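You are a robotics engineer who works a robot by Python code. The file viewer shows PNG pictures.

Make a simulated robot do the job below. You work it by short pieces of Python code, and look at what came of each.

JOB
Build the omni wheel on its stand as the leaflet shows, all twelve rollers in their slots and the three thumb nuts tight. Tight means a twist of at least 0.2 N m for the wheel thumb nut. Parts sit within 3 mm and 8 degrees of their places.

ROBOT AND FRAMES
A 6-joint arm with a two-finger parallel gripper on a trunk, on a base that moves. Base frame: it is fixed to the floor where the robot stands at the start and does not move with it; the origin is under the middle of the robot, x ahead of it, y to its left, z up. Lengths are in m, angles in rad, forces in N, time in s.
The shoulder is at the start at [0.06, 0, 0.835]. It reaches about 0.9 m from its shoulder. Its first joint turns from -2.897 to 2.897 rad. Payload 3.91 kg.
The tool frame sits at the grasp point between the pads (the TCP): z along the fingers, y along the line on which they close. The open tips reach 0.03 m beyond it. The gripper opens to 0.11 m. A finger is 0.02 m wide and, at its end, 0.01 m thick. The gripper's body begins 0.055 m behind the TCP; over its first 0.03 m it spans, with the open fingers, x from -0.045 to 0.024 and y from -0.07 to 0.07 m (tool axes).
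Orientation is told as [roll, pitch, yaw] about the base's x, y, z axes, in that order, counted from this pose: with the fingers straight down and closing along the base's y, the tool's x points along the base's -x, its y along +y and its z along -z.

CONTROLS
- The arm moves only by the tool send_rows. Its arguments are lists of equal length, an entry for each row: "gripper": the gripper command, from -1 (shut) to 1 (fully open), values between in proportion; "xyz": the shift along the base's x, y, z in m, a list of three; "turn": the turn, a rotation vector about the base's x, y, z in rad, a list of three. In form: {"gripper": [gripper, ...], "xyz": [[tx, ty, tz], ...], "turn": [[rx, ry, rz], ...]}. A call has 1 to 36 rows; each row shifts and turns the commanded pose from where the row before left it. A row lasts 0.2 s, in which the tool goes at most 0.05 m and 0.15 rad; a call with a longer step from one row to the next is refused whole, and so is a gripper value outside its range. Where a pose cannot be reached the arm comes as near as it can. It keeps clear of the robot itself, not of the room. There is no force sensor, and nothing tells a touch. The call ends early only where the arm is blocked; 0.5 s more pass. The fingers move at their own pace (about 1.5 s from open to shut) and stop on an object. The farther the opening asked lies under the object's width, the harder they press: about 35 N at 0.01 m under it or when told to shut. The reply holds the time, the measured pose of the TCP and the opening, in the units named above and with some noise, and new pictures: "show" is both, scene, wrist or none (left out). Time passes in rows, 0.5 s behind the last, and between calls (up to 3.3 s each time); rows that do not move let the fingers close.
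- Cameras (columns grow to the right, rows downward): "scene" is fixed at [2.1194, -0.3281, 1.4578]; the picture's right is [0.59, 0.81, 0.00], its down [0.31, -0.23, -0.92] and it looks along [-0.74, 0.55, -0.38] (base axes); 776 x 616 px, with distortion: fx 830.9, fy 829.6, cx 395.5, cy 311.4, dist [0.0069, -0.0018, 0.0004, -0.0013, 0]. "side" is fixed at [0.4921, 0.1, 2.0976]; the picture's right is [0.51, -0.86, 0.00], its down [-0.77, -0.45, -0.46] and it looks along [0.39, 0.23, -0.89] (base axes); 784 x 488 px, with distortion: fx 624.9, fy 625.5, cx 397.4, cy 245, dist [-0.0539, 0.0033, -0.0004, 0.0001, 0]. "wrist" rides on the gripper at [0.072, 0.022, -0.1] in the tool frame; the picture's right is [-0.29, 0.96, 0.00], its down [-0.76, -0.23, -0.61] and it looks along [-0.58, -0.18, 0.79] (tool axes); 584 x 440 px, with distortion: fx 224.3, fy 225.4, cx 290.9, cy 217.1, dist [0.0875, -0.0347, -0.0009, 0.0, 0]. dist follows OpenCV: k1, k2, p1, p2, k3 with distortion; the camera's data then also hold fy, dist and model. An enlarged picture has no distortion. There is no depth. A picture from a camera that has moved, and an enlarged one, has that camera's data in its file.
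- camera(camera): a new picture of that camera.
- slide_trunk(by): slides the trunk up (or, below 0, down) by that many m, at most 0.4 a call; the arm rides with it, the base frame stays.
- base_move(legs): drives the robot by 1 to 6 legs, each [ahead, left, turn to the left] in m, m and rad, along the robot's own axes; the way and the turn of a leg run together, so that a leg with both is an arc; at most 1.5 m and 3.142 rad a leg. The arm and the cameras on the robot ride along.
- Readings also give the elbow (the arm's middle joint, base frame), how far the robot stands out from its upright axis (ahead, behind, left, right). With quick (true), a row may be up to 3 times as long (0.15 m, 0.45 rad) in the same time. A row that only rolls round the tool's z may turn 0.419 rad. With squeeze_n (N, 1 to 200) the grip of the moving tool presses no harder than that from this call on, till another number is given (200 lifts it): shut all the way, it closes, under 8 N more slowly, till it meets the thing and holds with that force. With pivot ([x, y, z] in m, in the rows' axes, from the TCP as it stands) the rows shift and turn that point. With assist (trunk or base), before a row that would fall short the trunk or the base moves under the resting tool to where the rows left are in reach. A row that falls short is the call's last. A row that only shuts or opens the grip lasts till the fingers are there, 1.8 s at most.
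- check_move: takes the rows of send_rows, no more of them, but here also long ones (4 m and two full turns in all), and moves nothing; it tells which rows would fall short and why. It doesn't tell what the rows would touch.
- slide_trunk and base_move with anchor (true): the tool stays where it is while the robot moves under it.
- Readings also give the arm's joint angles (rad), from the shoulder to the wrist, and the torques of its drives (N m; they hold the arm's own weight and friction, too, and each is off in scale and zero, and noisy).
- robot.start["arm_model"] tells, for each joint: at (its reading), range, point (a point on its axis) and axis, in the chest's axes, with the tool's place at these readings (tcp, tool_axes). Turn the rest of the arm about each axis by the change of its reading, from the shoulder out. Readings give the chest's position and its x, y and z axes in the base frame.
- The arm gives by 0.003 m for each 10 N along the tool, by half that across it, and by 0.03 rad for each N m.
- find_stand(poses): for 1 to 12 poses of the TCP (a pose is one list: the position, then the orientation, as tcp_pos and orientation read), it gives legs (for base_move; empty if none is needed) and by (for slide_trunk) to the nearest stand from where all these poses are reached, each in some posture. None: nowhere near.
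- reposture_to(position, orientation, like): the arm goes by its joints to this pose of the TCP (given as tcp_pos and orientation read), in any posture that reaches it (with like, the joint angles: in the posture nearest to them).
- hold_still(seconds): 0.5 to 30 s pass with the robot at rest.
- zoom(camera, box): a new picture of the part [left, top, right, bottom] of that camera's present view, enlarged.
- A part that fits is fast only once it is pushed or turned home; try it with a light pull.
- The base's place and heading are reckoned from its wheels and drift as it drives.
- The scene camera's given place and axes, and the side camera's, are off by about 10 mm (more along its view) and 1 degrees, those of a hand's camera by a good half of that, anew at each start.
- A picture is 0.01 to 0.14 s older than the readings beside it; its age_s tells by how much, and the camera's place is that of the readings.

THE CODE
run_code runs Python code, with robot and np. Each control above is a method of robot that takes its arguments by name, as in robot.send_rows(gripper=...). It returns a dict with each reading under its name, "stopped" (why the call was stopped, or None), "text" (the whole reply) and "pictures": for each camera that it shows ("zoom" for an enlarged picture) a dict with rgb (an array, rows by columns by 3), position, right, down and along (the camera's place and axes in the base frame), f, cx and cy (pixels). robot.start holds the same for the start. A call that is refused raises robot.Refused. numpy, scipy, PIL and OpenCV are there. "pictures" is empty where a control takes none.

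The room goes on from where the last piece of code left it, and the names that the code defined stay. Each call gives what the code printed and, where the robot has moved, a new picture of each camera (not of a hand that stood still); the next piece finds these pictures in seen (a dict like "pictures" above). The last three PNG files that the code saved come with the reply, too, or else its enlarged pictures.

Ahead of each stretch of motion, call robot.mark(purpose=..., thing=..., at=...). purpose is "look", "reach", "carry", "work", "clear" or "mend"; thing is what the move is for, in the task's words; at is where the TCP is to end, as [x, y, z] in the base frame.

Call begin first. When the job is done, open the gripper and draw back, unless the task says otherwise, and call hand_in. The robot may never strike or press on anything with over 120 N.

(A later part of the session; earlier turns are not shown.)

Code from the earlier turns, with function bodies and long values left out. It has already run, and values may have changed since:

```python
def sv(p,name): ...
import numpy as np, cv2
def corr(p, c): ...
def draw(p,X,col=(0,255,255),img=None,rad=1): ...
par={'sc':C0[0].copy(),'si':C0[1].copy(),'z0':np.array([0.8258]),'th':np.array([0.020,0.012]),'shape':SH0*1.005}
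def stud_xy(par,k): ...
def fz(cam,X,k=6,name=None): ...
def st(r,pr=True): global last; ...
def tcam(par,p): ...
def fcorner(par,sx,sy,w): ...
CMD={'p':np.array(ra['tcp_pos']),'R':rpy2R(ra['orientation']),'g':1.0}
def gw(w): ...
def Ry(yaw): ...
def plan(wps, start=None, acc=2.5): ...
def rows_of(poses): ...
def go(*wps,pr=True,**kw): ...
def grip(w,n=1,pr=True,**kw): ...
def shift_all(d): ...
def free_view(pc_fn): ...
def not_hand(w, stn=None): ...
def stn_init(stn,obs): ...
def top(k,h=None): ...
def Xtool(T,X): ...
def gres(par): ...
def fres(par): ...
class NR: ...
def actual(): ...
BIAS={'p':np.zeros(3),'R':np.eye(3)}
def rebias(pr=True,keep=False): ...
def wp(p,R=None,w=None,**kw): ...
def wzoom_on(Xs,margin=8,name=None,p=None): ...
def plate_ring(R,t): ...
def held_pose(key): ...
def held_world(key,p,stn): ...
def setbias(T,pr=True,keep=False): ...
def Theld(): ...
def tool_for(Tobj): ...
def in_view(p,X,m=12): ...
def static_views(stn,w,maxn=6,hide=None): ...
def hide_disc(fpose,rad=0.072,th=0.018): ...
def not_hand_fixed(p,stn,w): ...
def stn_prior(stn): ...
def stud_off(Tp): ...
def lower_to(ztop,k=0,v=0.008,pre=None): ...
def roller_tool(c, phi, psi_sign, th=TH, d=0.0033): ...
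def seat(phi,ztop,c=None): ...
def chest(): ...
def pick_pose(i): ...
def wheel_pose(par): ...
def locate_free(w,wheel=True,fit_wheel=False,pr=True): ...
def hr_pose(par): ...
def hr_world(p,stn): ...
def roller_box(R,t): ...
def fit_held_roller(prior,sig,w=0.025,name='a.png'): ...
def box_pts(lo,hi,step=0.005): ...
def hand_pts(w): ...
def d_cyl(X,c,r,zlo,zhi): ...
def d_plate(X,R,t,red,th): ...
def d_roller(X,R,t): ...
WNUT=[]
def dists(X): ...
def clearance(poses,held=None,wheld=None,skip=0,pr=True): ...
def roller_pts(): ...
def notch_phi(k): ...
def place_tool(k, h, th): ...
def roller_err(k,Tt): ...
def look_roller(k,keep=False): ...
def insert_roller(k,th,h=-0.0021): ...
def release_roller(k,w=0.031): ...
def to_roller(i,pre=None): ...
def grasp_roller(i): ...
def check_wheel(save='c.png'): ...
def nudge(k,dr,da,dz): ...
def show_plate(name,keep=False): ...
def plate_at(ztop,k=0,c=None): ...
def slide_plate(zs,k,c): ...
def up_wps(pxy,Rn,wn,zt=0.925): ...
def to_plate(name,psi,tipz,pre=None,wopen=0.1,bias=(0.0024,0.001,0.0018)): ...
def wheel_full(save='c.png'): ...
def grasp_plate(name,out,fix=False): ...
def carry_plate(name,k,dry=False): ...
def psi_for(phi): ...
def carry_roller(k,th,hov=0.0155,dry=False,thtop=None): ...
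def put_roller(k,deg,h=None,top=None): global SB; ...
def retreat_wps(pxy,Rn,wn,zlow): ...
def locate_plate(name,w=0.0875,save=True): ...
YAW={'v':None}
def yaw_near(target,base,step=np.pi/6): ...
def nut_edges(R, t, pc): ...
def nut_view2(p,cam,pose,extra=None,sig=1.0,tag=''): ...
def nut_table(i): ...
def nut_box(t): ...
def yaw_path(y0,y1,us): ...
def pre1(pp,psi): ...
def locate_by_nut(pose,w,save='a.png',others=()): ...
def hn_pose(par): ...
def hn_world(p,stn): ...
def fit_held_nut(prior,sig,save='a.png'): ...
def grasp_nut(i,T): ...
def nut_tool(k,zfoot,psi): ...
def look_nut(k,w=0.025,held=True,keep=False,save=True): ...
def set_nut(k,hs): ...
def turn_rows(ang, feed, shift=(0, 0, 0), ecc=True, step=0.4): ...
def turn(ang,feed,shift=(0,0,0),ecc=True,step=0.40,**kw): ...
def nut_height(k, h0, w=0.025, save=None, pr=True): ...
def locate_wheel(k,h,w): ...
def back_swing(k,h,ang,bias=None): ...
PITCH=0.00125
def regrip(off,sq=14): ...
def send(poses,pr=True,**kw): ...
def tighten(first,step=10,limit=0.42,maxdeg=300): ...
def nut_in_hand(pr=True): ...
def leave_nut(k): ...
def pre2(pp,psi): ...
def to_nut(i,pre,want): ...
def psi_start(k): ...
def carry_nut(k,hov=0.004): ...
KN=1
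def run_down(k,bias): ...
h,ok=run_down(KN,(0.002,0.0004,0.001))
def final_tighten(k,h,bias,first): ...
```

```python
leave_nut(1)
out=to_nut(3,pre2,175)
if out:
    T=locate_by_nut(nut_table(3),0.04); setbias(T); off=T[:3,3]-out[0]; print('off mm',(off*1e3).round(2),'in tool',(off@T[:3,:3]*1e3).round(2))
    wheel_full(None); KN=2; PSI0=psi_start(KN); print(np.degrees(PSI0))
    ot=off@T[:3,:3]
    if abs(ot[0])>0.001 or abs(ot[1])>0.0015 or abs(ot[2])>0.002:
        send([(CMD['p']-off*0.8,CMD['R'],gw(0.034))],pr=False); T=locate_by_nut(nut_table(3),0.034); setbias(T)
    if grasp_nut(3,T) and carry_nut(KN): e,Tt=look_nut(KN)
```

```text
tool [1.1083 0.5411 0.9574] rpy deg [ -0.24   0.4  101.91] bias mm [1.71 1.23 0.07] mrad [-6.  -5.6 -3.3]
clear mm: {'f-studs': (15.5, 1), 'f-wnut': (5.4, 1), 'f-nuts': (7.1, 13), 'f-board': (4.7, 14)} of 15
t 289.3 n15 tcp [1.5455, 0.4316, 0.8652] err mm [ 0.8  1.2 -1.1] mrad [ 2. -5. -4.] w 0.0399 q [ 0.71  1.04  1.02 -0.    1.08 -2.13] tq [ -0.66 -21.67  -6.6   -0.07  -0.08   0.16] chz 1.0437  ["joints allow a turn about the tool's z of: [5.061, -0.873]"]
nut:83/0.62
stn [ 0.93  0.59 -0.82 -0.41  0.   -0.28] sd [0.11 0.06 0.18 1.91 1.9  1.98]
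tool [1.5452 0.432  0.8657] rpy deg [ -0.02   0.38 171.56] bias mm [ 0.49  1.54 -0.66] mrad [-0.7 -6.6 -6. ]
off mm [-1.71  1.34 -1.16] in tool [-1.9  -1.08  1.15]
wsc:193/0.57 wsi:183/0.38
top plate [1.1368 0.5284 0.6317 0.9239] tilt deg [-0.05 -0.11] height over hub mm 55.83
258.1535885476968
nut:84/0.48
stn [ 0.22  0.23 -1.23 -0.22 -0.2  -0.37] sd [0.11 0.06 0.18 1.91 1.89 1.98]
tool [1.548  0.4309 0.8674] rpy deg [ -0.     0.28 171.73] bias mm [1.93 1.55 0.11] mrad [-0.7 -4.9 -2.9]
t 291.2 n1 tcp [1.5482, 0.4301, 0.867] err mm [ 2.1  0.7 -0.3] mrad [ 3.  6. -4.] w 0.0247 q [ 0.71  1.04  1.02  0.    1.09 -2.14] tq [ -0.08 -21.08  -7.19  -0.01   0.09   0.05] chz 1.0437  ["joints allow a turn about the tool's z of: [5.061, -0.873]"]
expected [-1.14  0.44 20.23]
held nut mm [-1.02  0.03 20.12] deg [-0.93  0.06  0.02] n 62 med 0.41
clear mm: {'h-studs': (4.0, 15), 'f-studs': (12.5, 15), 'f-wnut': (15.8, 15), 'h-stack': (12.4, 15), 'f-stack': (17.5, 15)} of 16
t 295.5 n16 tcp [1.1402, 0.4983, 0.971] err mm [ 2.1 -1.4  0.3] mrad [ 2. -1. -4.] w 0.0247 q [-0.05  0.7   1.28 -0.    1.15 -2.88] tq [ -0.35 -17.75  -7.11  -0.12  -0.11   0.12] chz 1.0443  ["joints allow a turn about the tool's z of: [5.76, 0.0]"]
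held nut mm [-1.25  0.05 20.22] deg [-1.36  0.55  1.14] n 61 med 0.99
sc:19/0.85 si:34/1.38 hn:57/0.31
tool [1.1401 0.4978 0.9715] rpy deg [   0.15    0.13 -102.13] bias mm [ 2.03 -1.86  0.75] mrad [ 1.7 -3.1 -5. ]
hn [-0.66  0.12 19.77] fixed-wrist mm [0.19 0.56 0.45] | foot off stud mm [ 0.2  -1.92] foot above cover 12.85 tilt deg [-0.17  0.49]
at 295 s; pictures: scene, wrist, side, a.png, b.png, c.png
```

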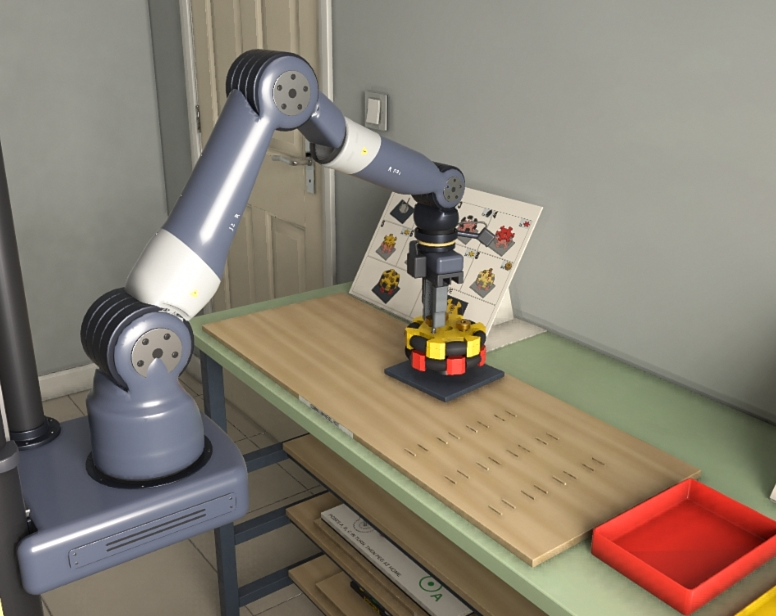

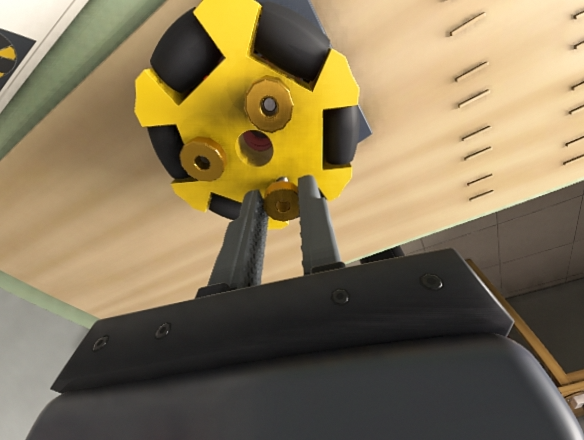

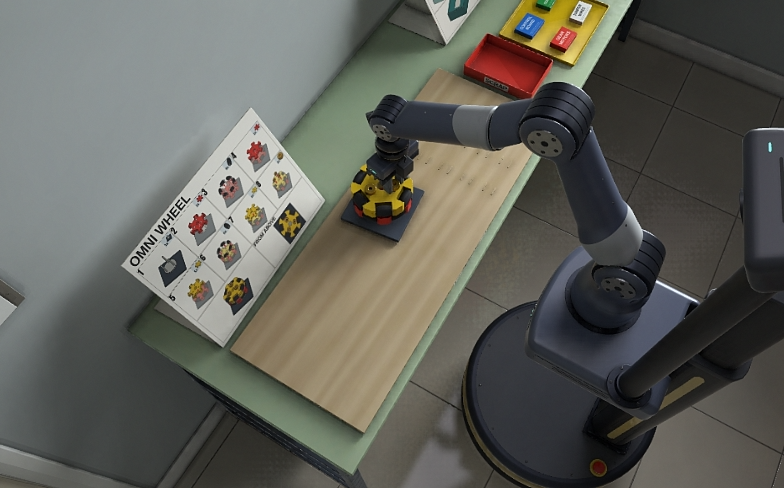

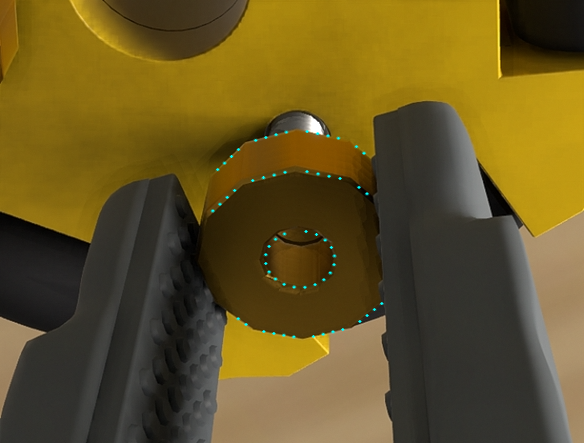

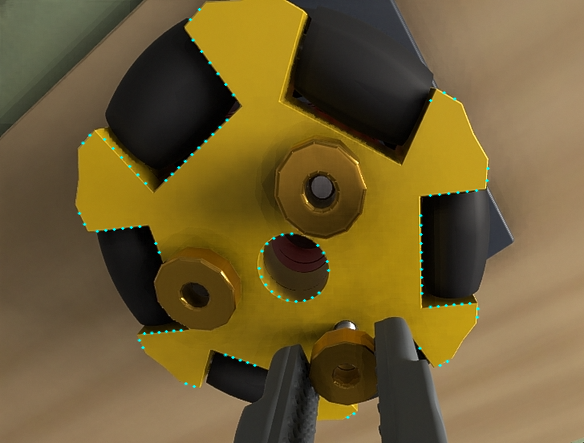

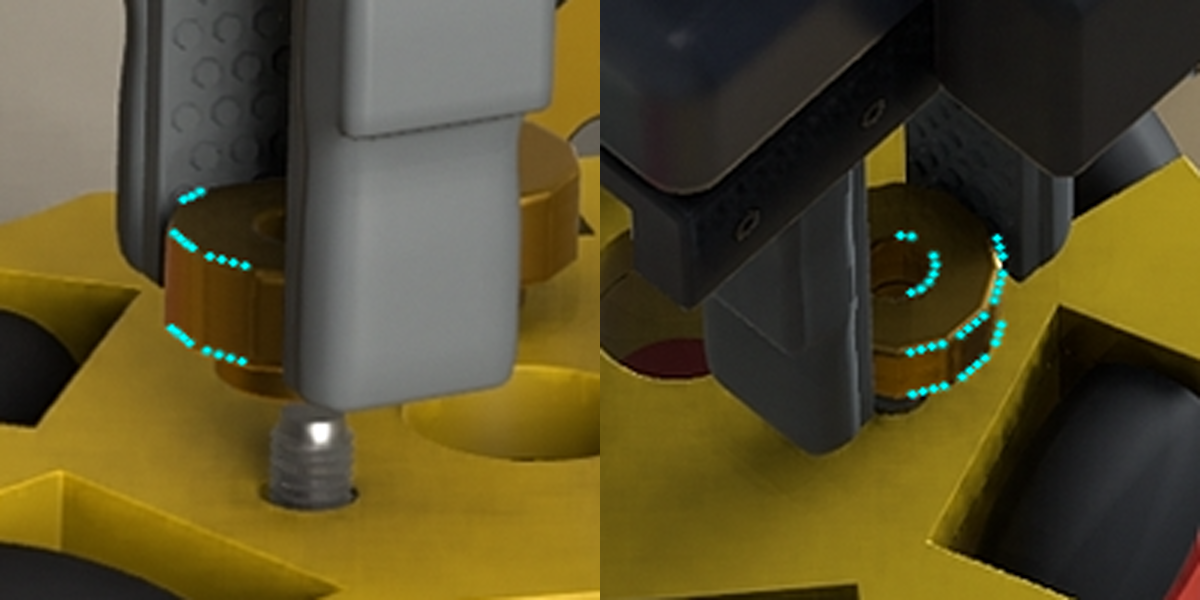

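```python
BIAS['p']=np.array([0.0021,-0.0011,0.0009])
set_nut(KN,[0.0112,0.0098])
e,Tt=look_nut(KN,save=False)
if np.abs(e[:2]).max()<1.3:
    BIAS['p'][2]=0.0009
    set_nut(KN,[0.009,0.0075,0.006,0.0047])
    e,Tt=look_nut(KN,keep=True)
```

```text
t 296.2 n2 tcp [1.141, 0.4994, 0.9677] err mm [ 3.1 -1.3  0.2] mrad [ 1. -1. -4.] w 0.0247 q [-0.05  0.72  1.28 -0.    1.14 -2.88] tq [ -0.65 -18.37  -7.12  -0.08  -0.12   0.16] chz 1.0443  ["joints allow a turn about the tool's z of: [5.76, 0.0]"]
held nut mm [-1.53  0.03 20.58] deg [-2.23  0.42  0.86] n 61 med 1.0
sc:19/0.54 si:36/0.75 hn:51/0.46
tool [1.1406 0.4997 0.9672] rpy deg [   0.11   -0.   -102.13] bias mm [ 2.71 -1.03 -0.33] mrad [-0.5 -1.8 -4.9]
hn [-0.75  0.01 19.75] fixed-wrist mm [0.14 0.77 0.83] | foot off stud mm [ 0.7  -0.11] foot above cover 8.60 tilt deg [-0.74  0.39]
t 297.2 n4 tcp [1.1395, 0.5, 0.9632] err mm [ 2.1 -0.7  0.8] mrad [ 0. -3. -4.] w 0.0247 q [-0.05  0.72  1.28 -0.    1.14 -2.88] tq [ -0.6  -15.55  -6.96   0.25  -0.65   0.06] chz 1.0444  ["joints allow a turn about the tool's z of: [5.76, 0.0]"]
held nut mm [-0.98  0.02 20.43] deg [-1.09 -0.26 -0.96] n 58 med 0.35
sc:19/0.52 si:37/0.48 hn:57/0.30
tool [1.1401 0.4999 0.9642] rpy deg [   0.21    0.   -102.08] bias mm [ 2.7  -0.87  1.82] mrad [-0.7 -3.6 -4.1]
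hn [-0.82  0.08 20.17] fixed-wrist mm [0.09 0.14 0.26] | foot off stud mm [ 0.22 -0.21] foot above cover 5.20 tilt deg [-0.38  1.03]
at 297 s; pictures: scene, wrist, side, a.png, b.png, c.png
```

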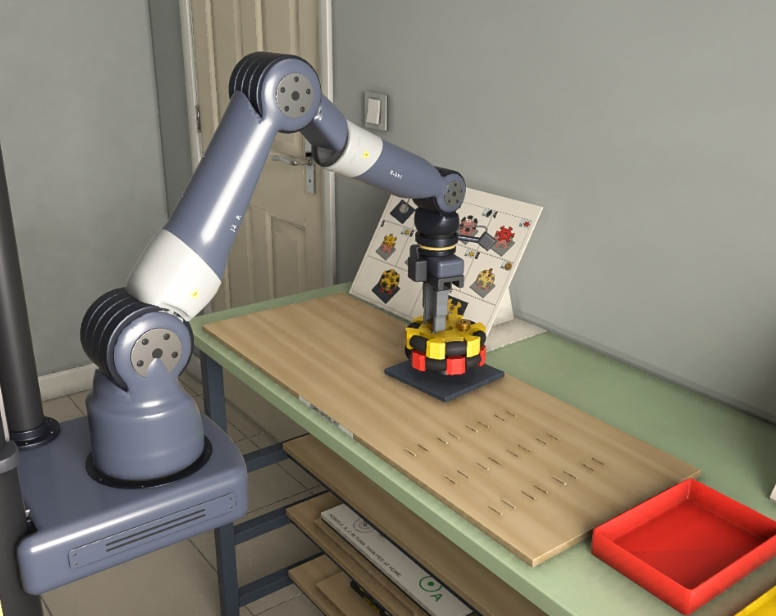

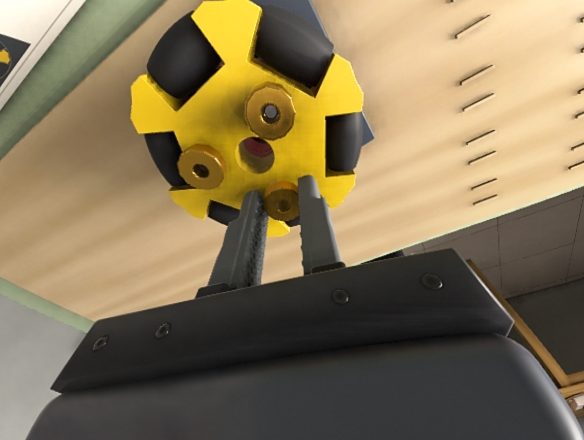

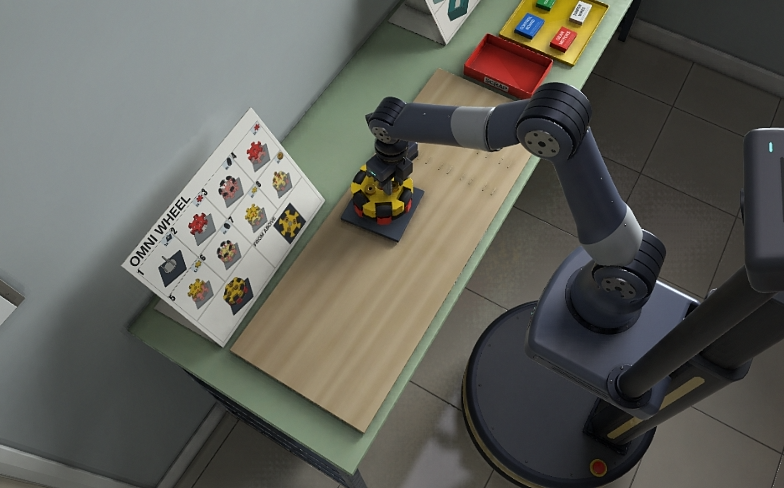

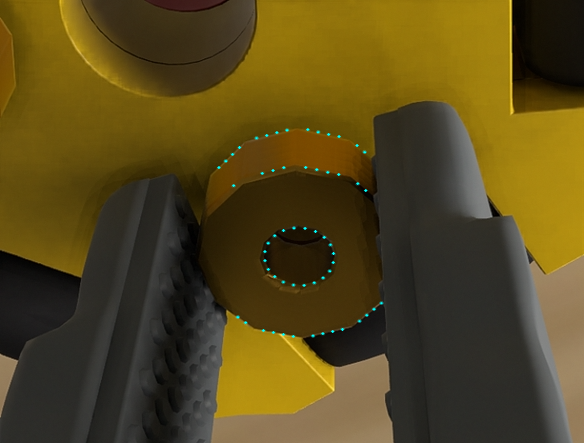

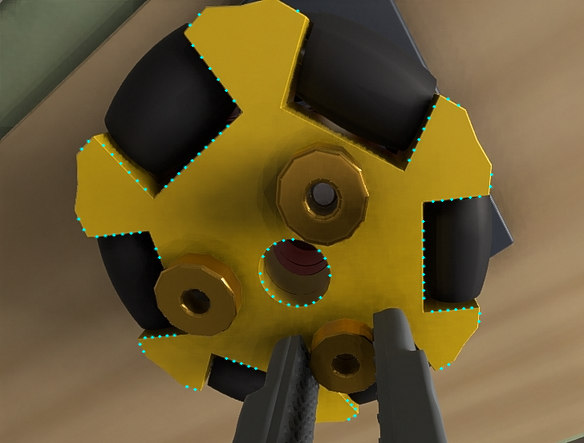

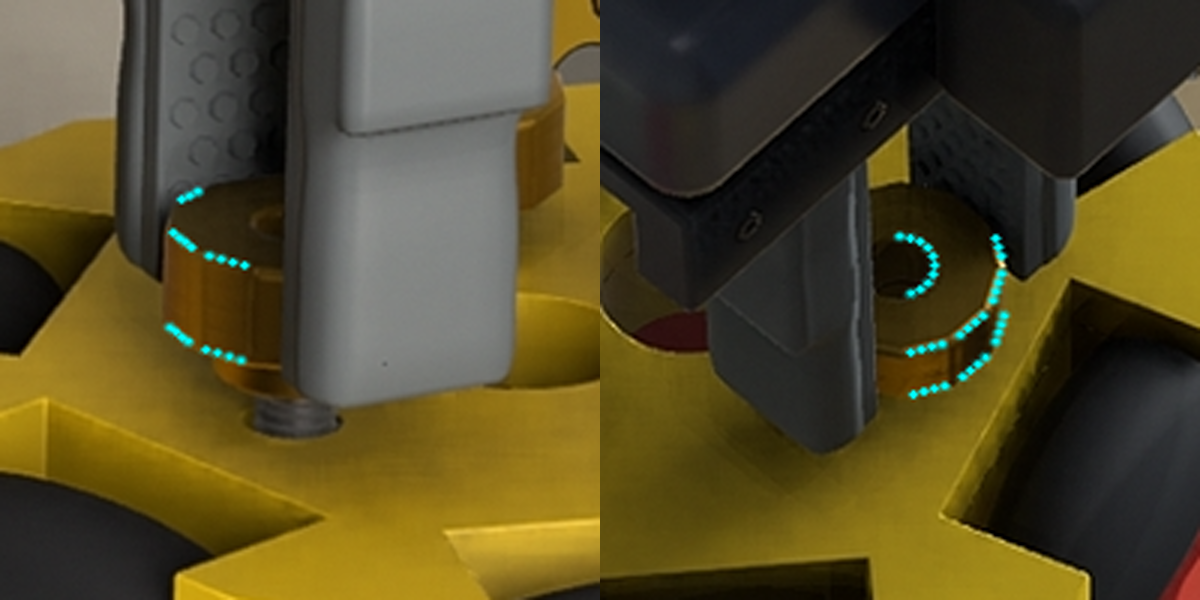

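```python
par['hn'][0]=-0.0016   # run_down halves this to the measured 0.8 mm
h,ok=run_down(KN,(0.0023,-0.0003,0.0005)); print(h,ok)
```

```text
t 301.0 n17 tcp [1.139, 0.5002, 0.9622] err mm [ 2.  -0.5  1.1] mrad [-5.  2.  1.] w 0.0247 q [-0.05  0.73  1.28  0.    1.14  2.88] tq [  0.34 -16.03  -7.2   -0.33  -0.62   0.16] chz 1.0443  ["joints allow a turn about the tool's z of: [0.0, -5.76]"]
nut 2 foot above cover 3.96 mm xy off [0.03 0.04] yaw vs hand deg -0.2 inliers [np.int64(35), np.int64(0)]
hand off the stud axis mm [-0.09  0.87 -0.84] q7 -2.889
w 0.0248 tq7 0.08
t 309.3 n15 tcp [1.1406, 0.5007, 0.9599] err mm [ 2.9  1.4 -0.8] mrad [-1.  3. -1.] w 0.0247 q [-0.05  0.73  1.29  0.    1.13  2.88] tq [  1.   -16.82  -7.72  -0.2   -0.23   0.16] chz 1.0443  ["joints allow a turn about the tool's z of: [0.0, -5.76]"]
nut 2 foot above cover 2.75 mm xy off [0.01 0.02] yaw vs hand deg 0.4 inliers [np.int64(27), np.int64(0)]
hand off the stud axis mm [ 0.62  0.71 -1.7 ] q7 -2.885
w 0.0248 tq7 0.13
t 317.6 n15 tcp [1.1393, 0.5, 0.957] err mm [ 1.6  0.7 -2.5] mrad [ 2.  8. -3.] w 0.0248 q [-0.05  0.73  1.29  0.01  1.12  2.87] tq [  1.25 -17.89  -6.91  -0.52   0.17   0.15] chz 1.0443  ["joints allow a turn about the tool's z of: [0.0, -5.76]"]
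nut 2 foot above cover 1.63 mm xy off [0.04 0.05] yaw vs hand deg 0.3 inliers [np.int64(30), np.int64(0)]
hand off the stud axis mm [ 0.63  0.72 -1.98] q7 -2.887
w 0.0245 tq7 0.15
t 326.5 n15 tcp [1.1394, 0.5006, 0.956] err mm [ 1.7  1.3 -2.3] mrad [-3.  4. -9.] w 0.0245 q [-0.05  0.73  1.29  0.01  1.12  2.88] tq [  1.1  -17.09  -8.29  -0.47  -0.51   0.17] chz 1.0443  ["joints allow a turn about the tool's z of: [0.0, -5.76]"]
nut 2 foot above cover 0.41 mm xy off [0.04 0.05] yaw vs hand deg 0.1 inliers [np.int64(39), np.int64(0)]
0.00041081985135071886 True
at 326 s; pictures: scene, wrist, side, c.png
```

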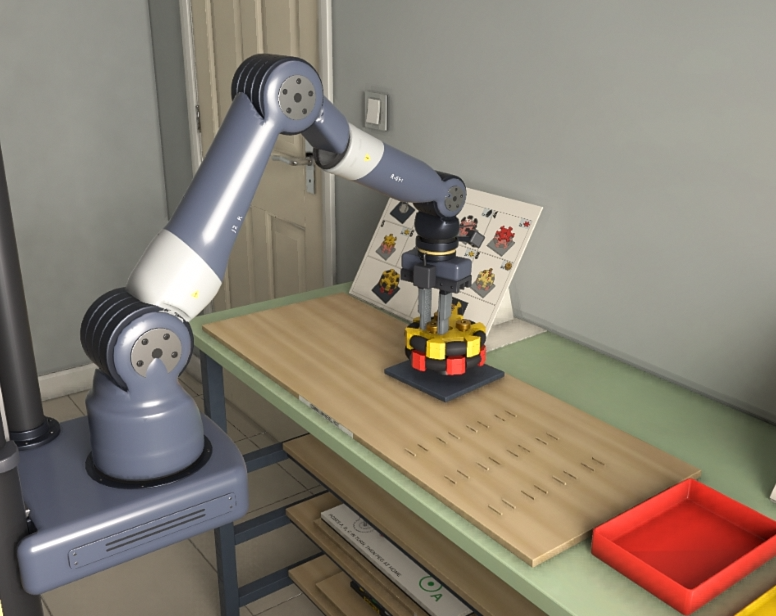

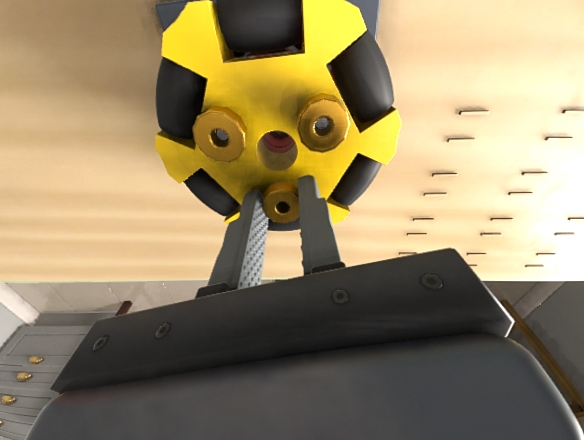

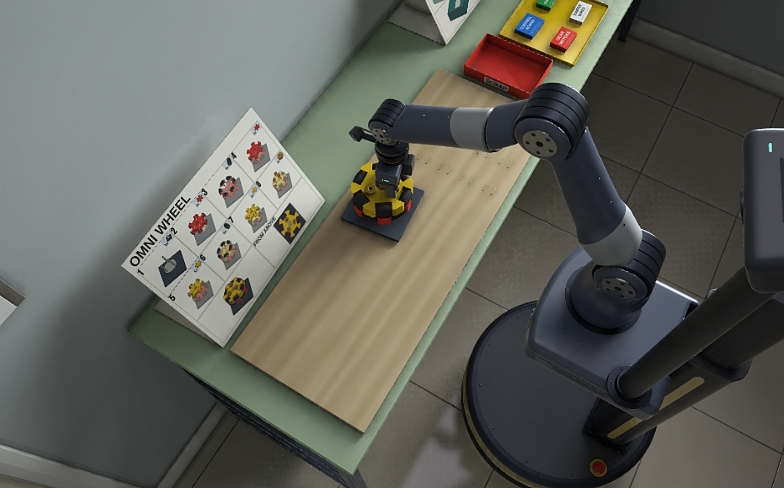

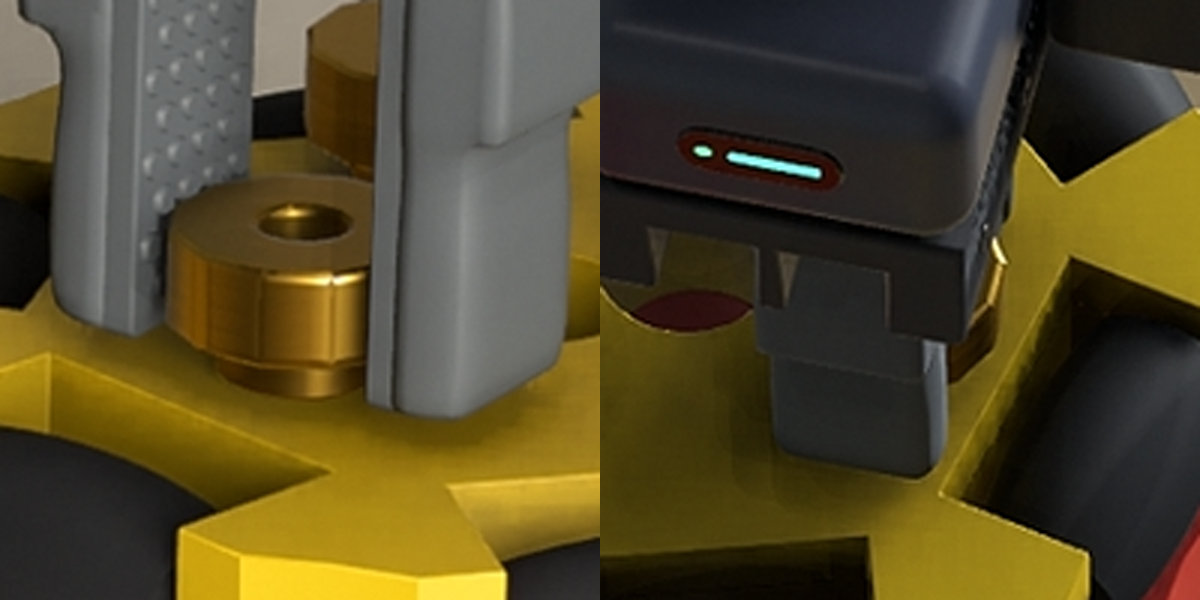

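```python
final_tighten(KN,h,(0.0026,0.0004,-0.0012),140)
```

```text
hand off the stud axis mm [ 0.02 -0.48 -0.96] q7 -2.882
w 0.0241 tq7 0.13
turn 140 torque 0.19 lag -0.0 w 0.0241 nut yaw 28.6 slip 0.2
turn 146 torque 0.26 lag 0.3 w 0.0241 nut yaw 24.0 slip 1.5
turn 152 torque 0.35 lag 0.3 w 0.0242 nut yaw 20.2 slip 3.7
turn 158 torque 0.31 lag 0.3 w 0.0246 nut yaw 18.6 slip 8.0
at 335 s; pictures: scene, wrist, side, a.png
```

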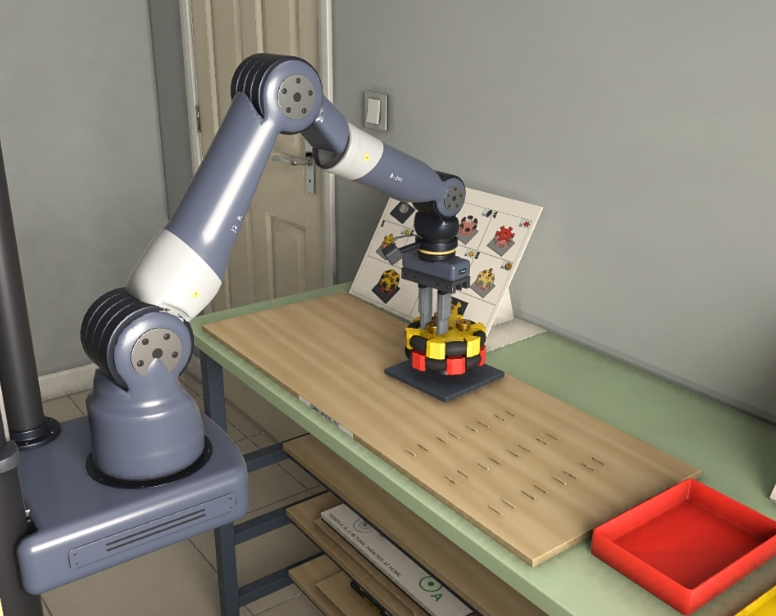

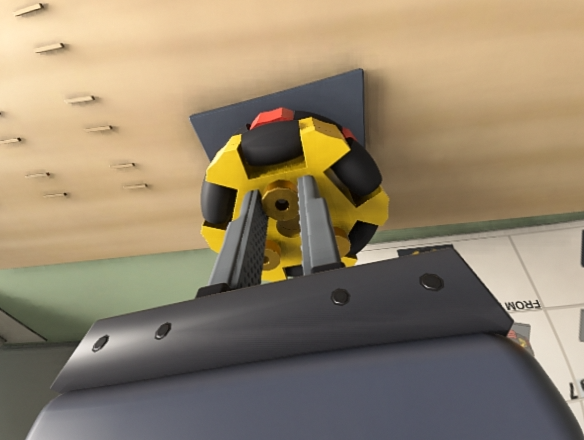

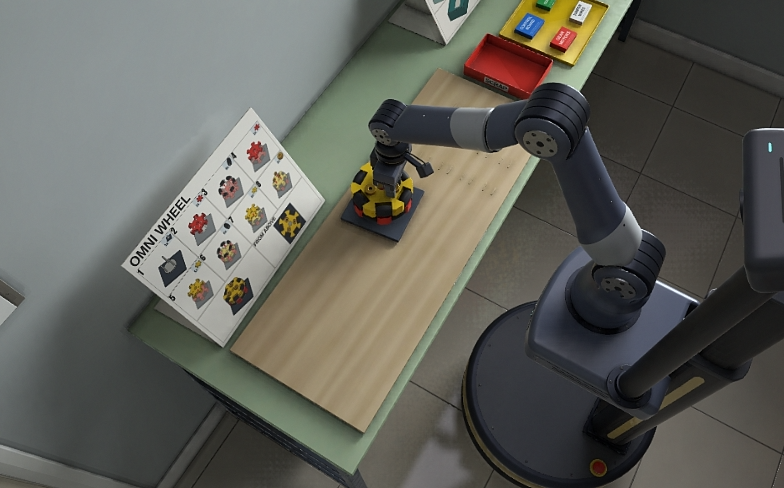

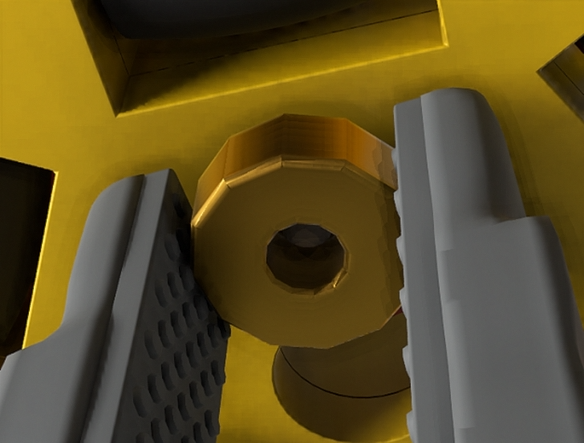

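```python
endp=np.array([1.18,0.38,1.08])
robot.mark(purpose='clear',thing='thumb nut',at=[float(x) for x in endp])
grip(0.036,pr=False); WNUT.append(np.r_[stud_xy(par,2)[:2],par['wl'][3]+0.015])
p0=CMD['p']+BIAS['p']
ps=plan([wp(p0+[0,0,0.05],v=0.03,b=0.015),wp(endp,w=0.11)])
o=clearance(ps,skip=1); print(robot.check_move(**rows_of(ps))['text'])
send(ps); grip(0.11,pr=False)
wheel_full(None)
for k,y in((0,20.3),(1,25.5),(2,18.6)):
    YAW['v']=np.radians(y); nut_height(k,0,w=None)
c=wheel_pose(par)[1]-[0,0,0.025]
zs=fz('scene',c,6,'a.png'); zi=fz('side',c,6,'b.png')
pc=corr(zs,par['sc']); sv({'rgb':draw(pc,np.array([par['pc1'],par['pc2'],par['pc3']]),rad=2.5)},'a.png')
print(last['text'])
```

```text
clear mm: {'f-studs': (19.3, 1), 'f-wnut': (8.5, 1)} of 7
every row is in reach
t 337.4 n7 tcp [1.1803, 0.3812, 1.0797] err mm [ 2.9  1.1 -2.5] mrad [-2. -4. -1.] w 0.1102 q [ 0.03  0.28  1.55 -0.    1.31 -0.21] tq [ -0.66 -10.48  -7.96  -0.12   0.11   0.14] chz 1.0443  ["joints allow a turn about the tool's z of: [3.142, -2.793]"]
wsc:191/0.71 wsi:183/0.37
top plate [1.1368 0.5284 0.6309 0.9238] tilt deg [-0.02 -0.11] height over hub mm 55.82
nut 0 foot above cover 0.04 mm xy off [-0.    0.13] yaw vs hand deg 0.2 inliers [np.int64(65), np.int64(83)]
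nut 1 foot above cover -0.10 mm xy off [-0.03  0.08] yaw vs hand deg -0.3 inliers [np.int64(61), np.int64(77)]
nut 2 foot above cover 0.03 mm xy off [0.01 0.06] yaw vs hand deg 0.2 inliers [np.int64(70), np.int64(84)]
time_s: 337.7
tcp_pos: [1.1796, 0.3794, 1.0823]
orientation: [-0.004, 0.003, 1.747]
grip_width: 0.1102
joint angles: [0.031, 0.284, 0.0, 1.545, -0.003, 1.314, -0.206]
joint torques: [-0.11, -10.88, 0.81, -8.1, -0.03, 0.06, 0.12]
elbow: [1.1685, 0.0617, 1.4012]
joints allow a turn about the tool's z of: [3.142, -2.793]
trunk travel left (down, up): [-0.485, 0.105]
robot x, y, heading: [1.1696, -0.0706, 1.572]
stands out: [0.498, 0.296, 0.296, 0.296]
chest position: [1.1661, -0.0697, 1.0444]
chest axes: [[0.0012, 1.0, -0.0005], [-1.0, 0.0012, -0.0004], [-0.0004, 0.0005, 1.0]]
at 338 s; pictures: scene, wrist, side, b.png, a.png
```

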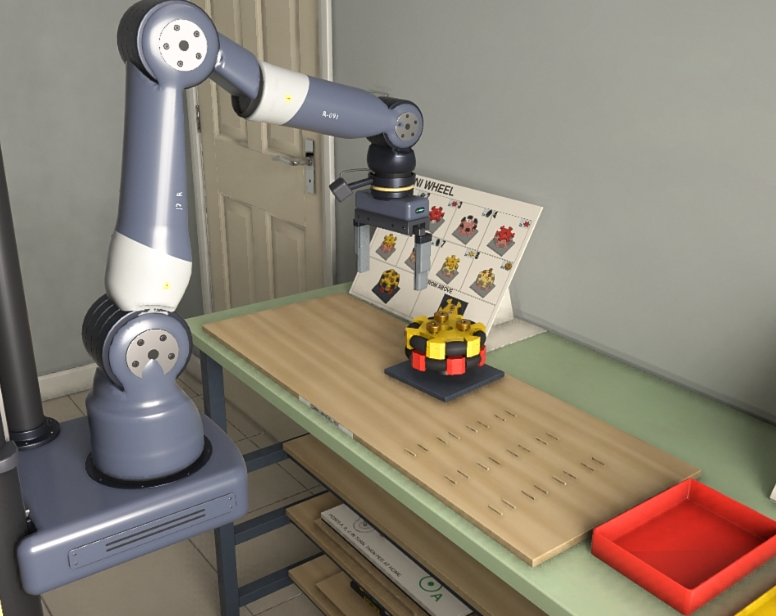

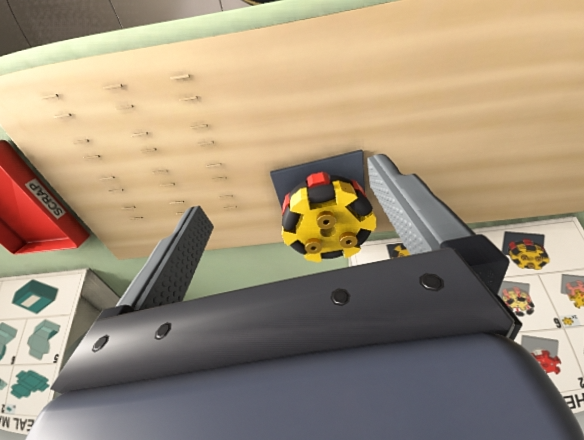

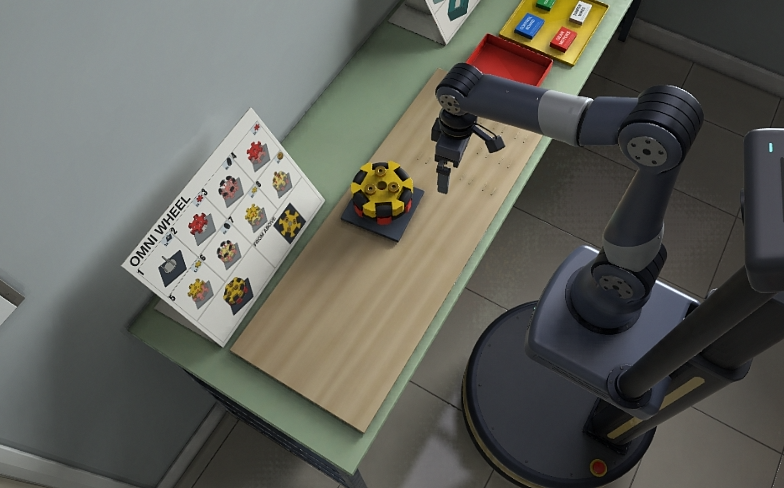

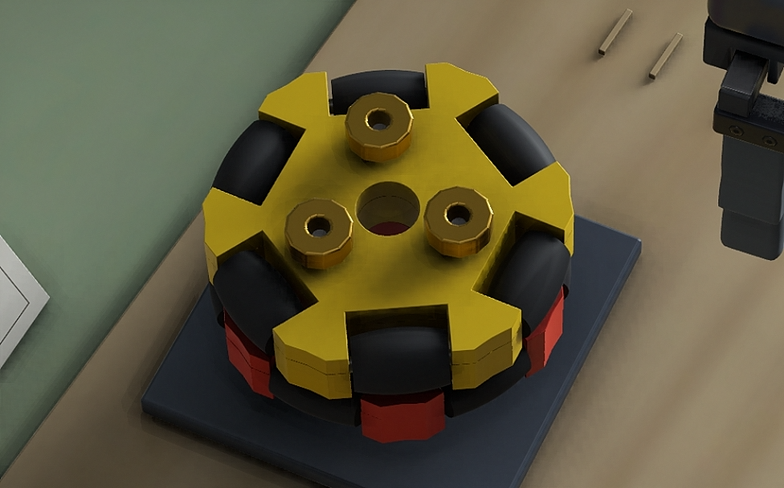

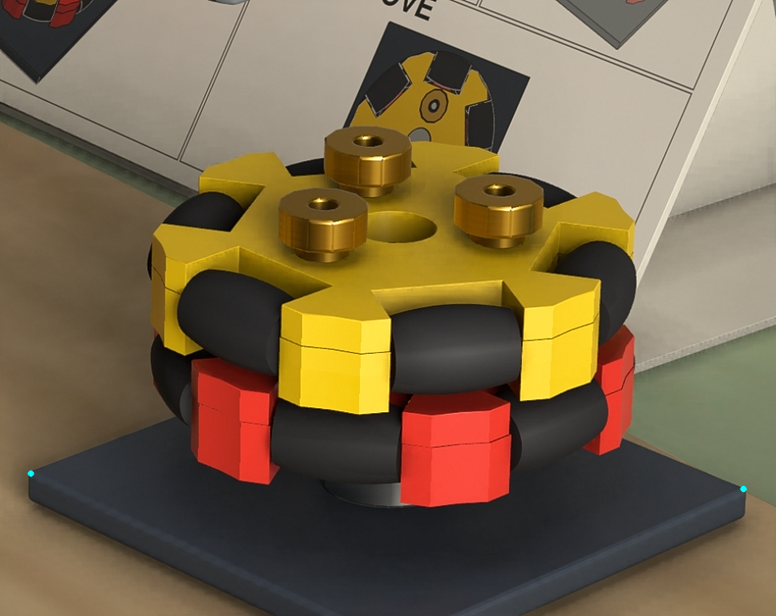

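Request:
hand_in()

```text
Handed in.
```

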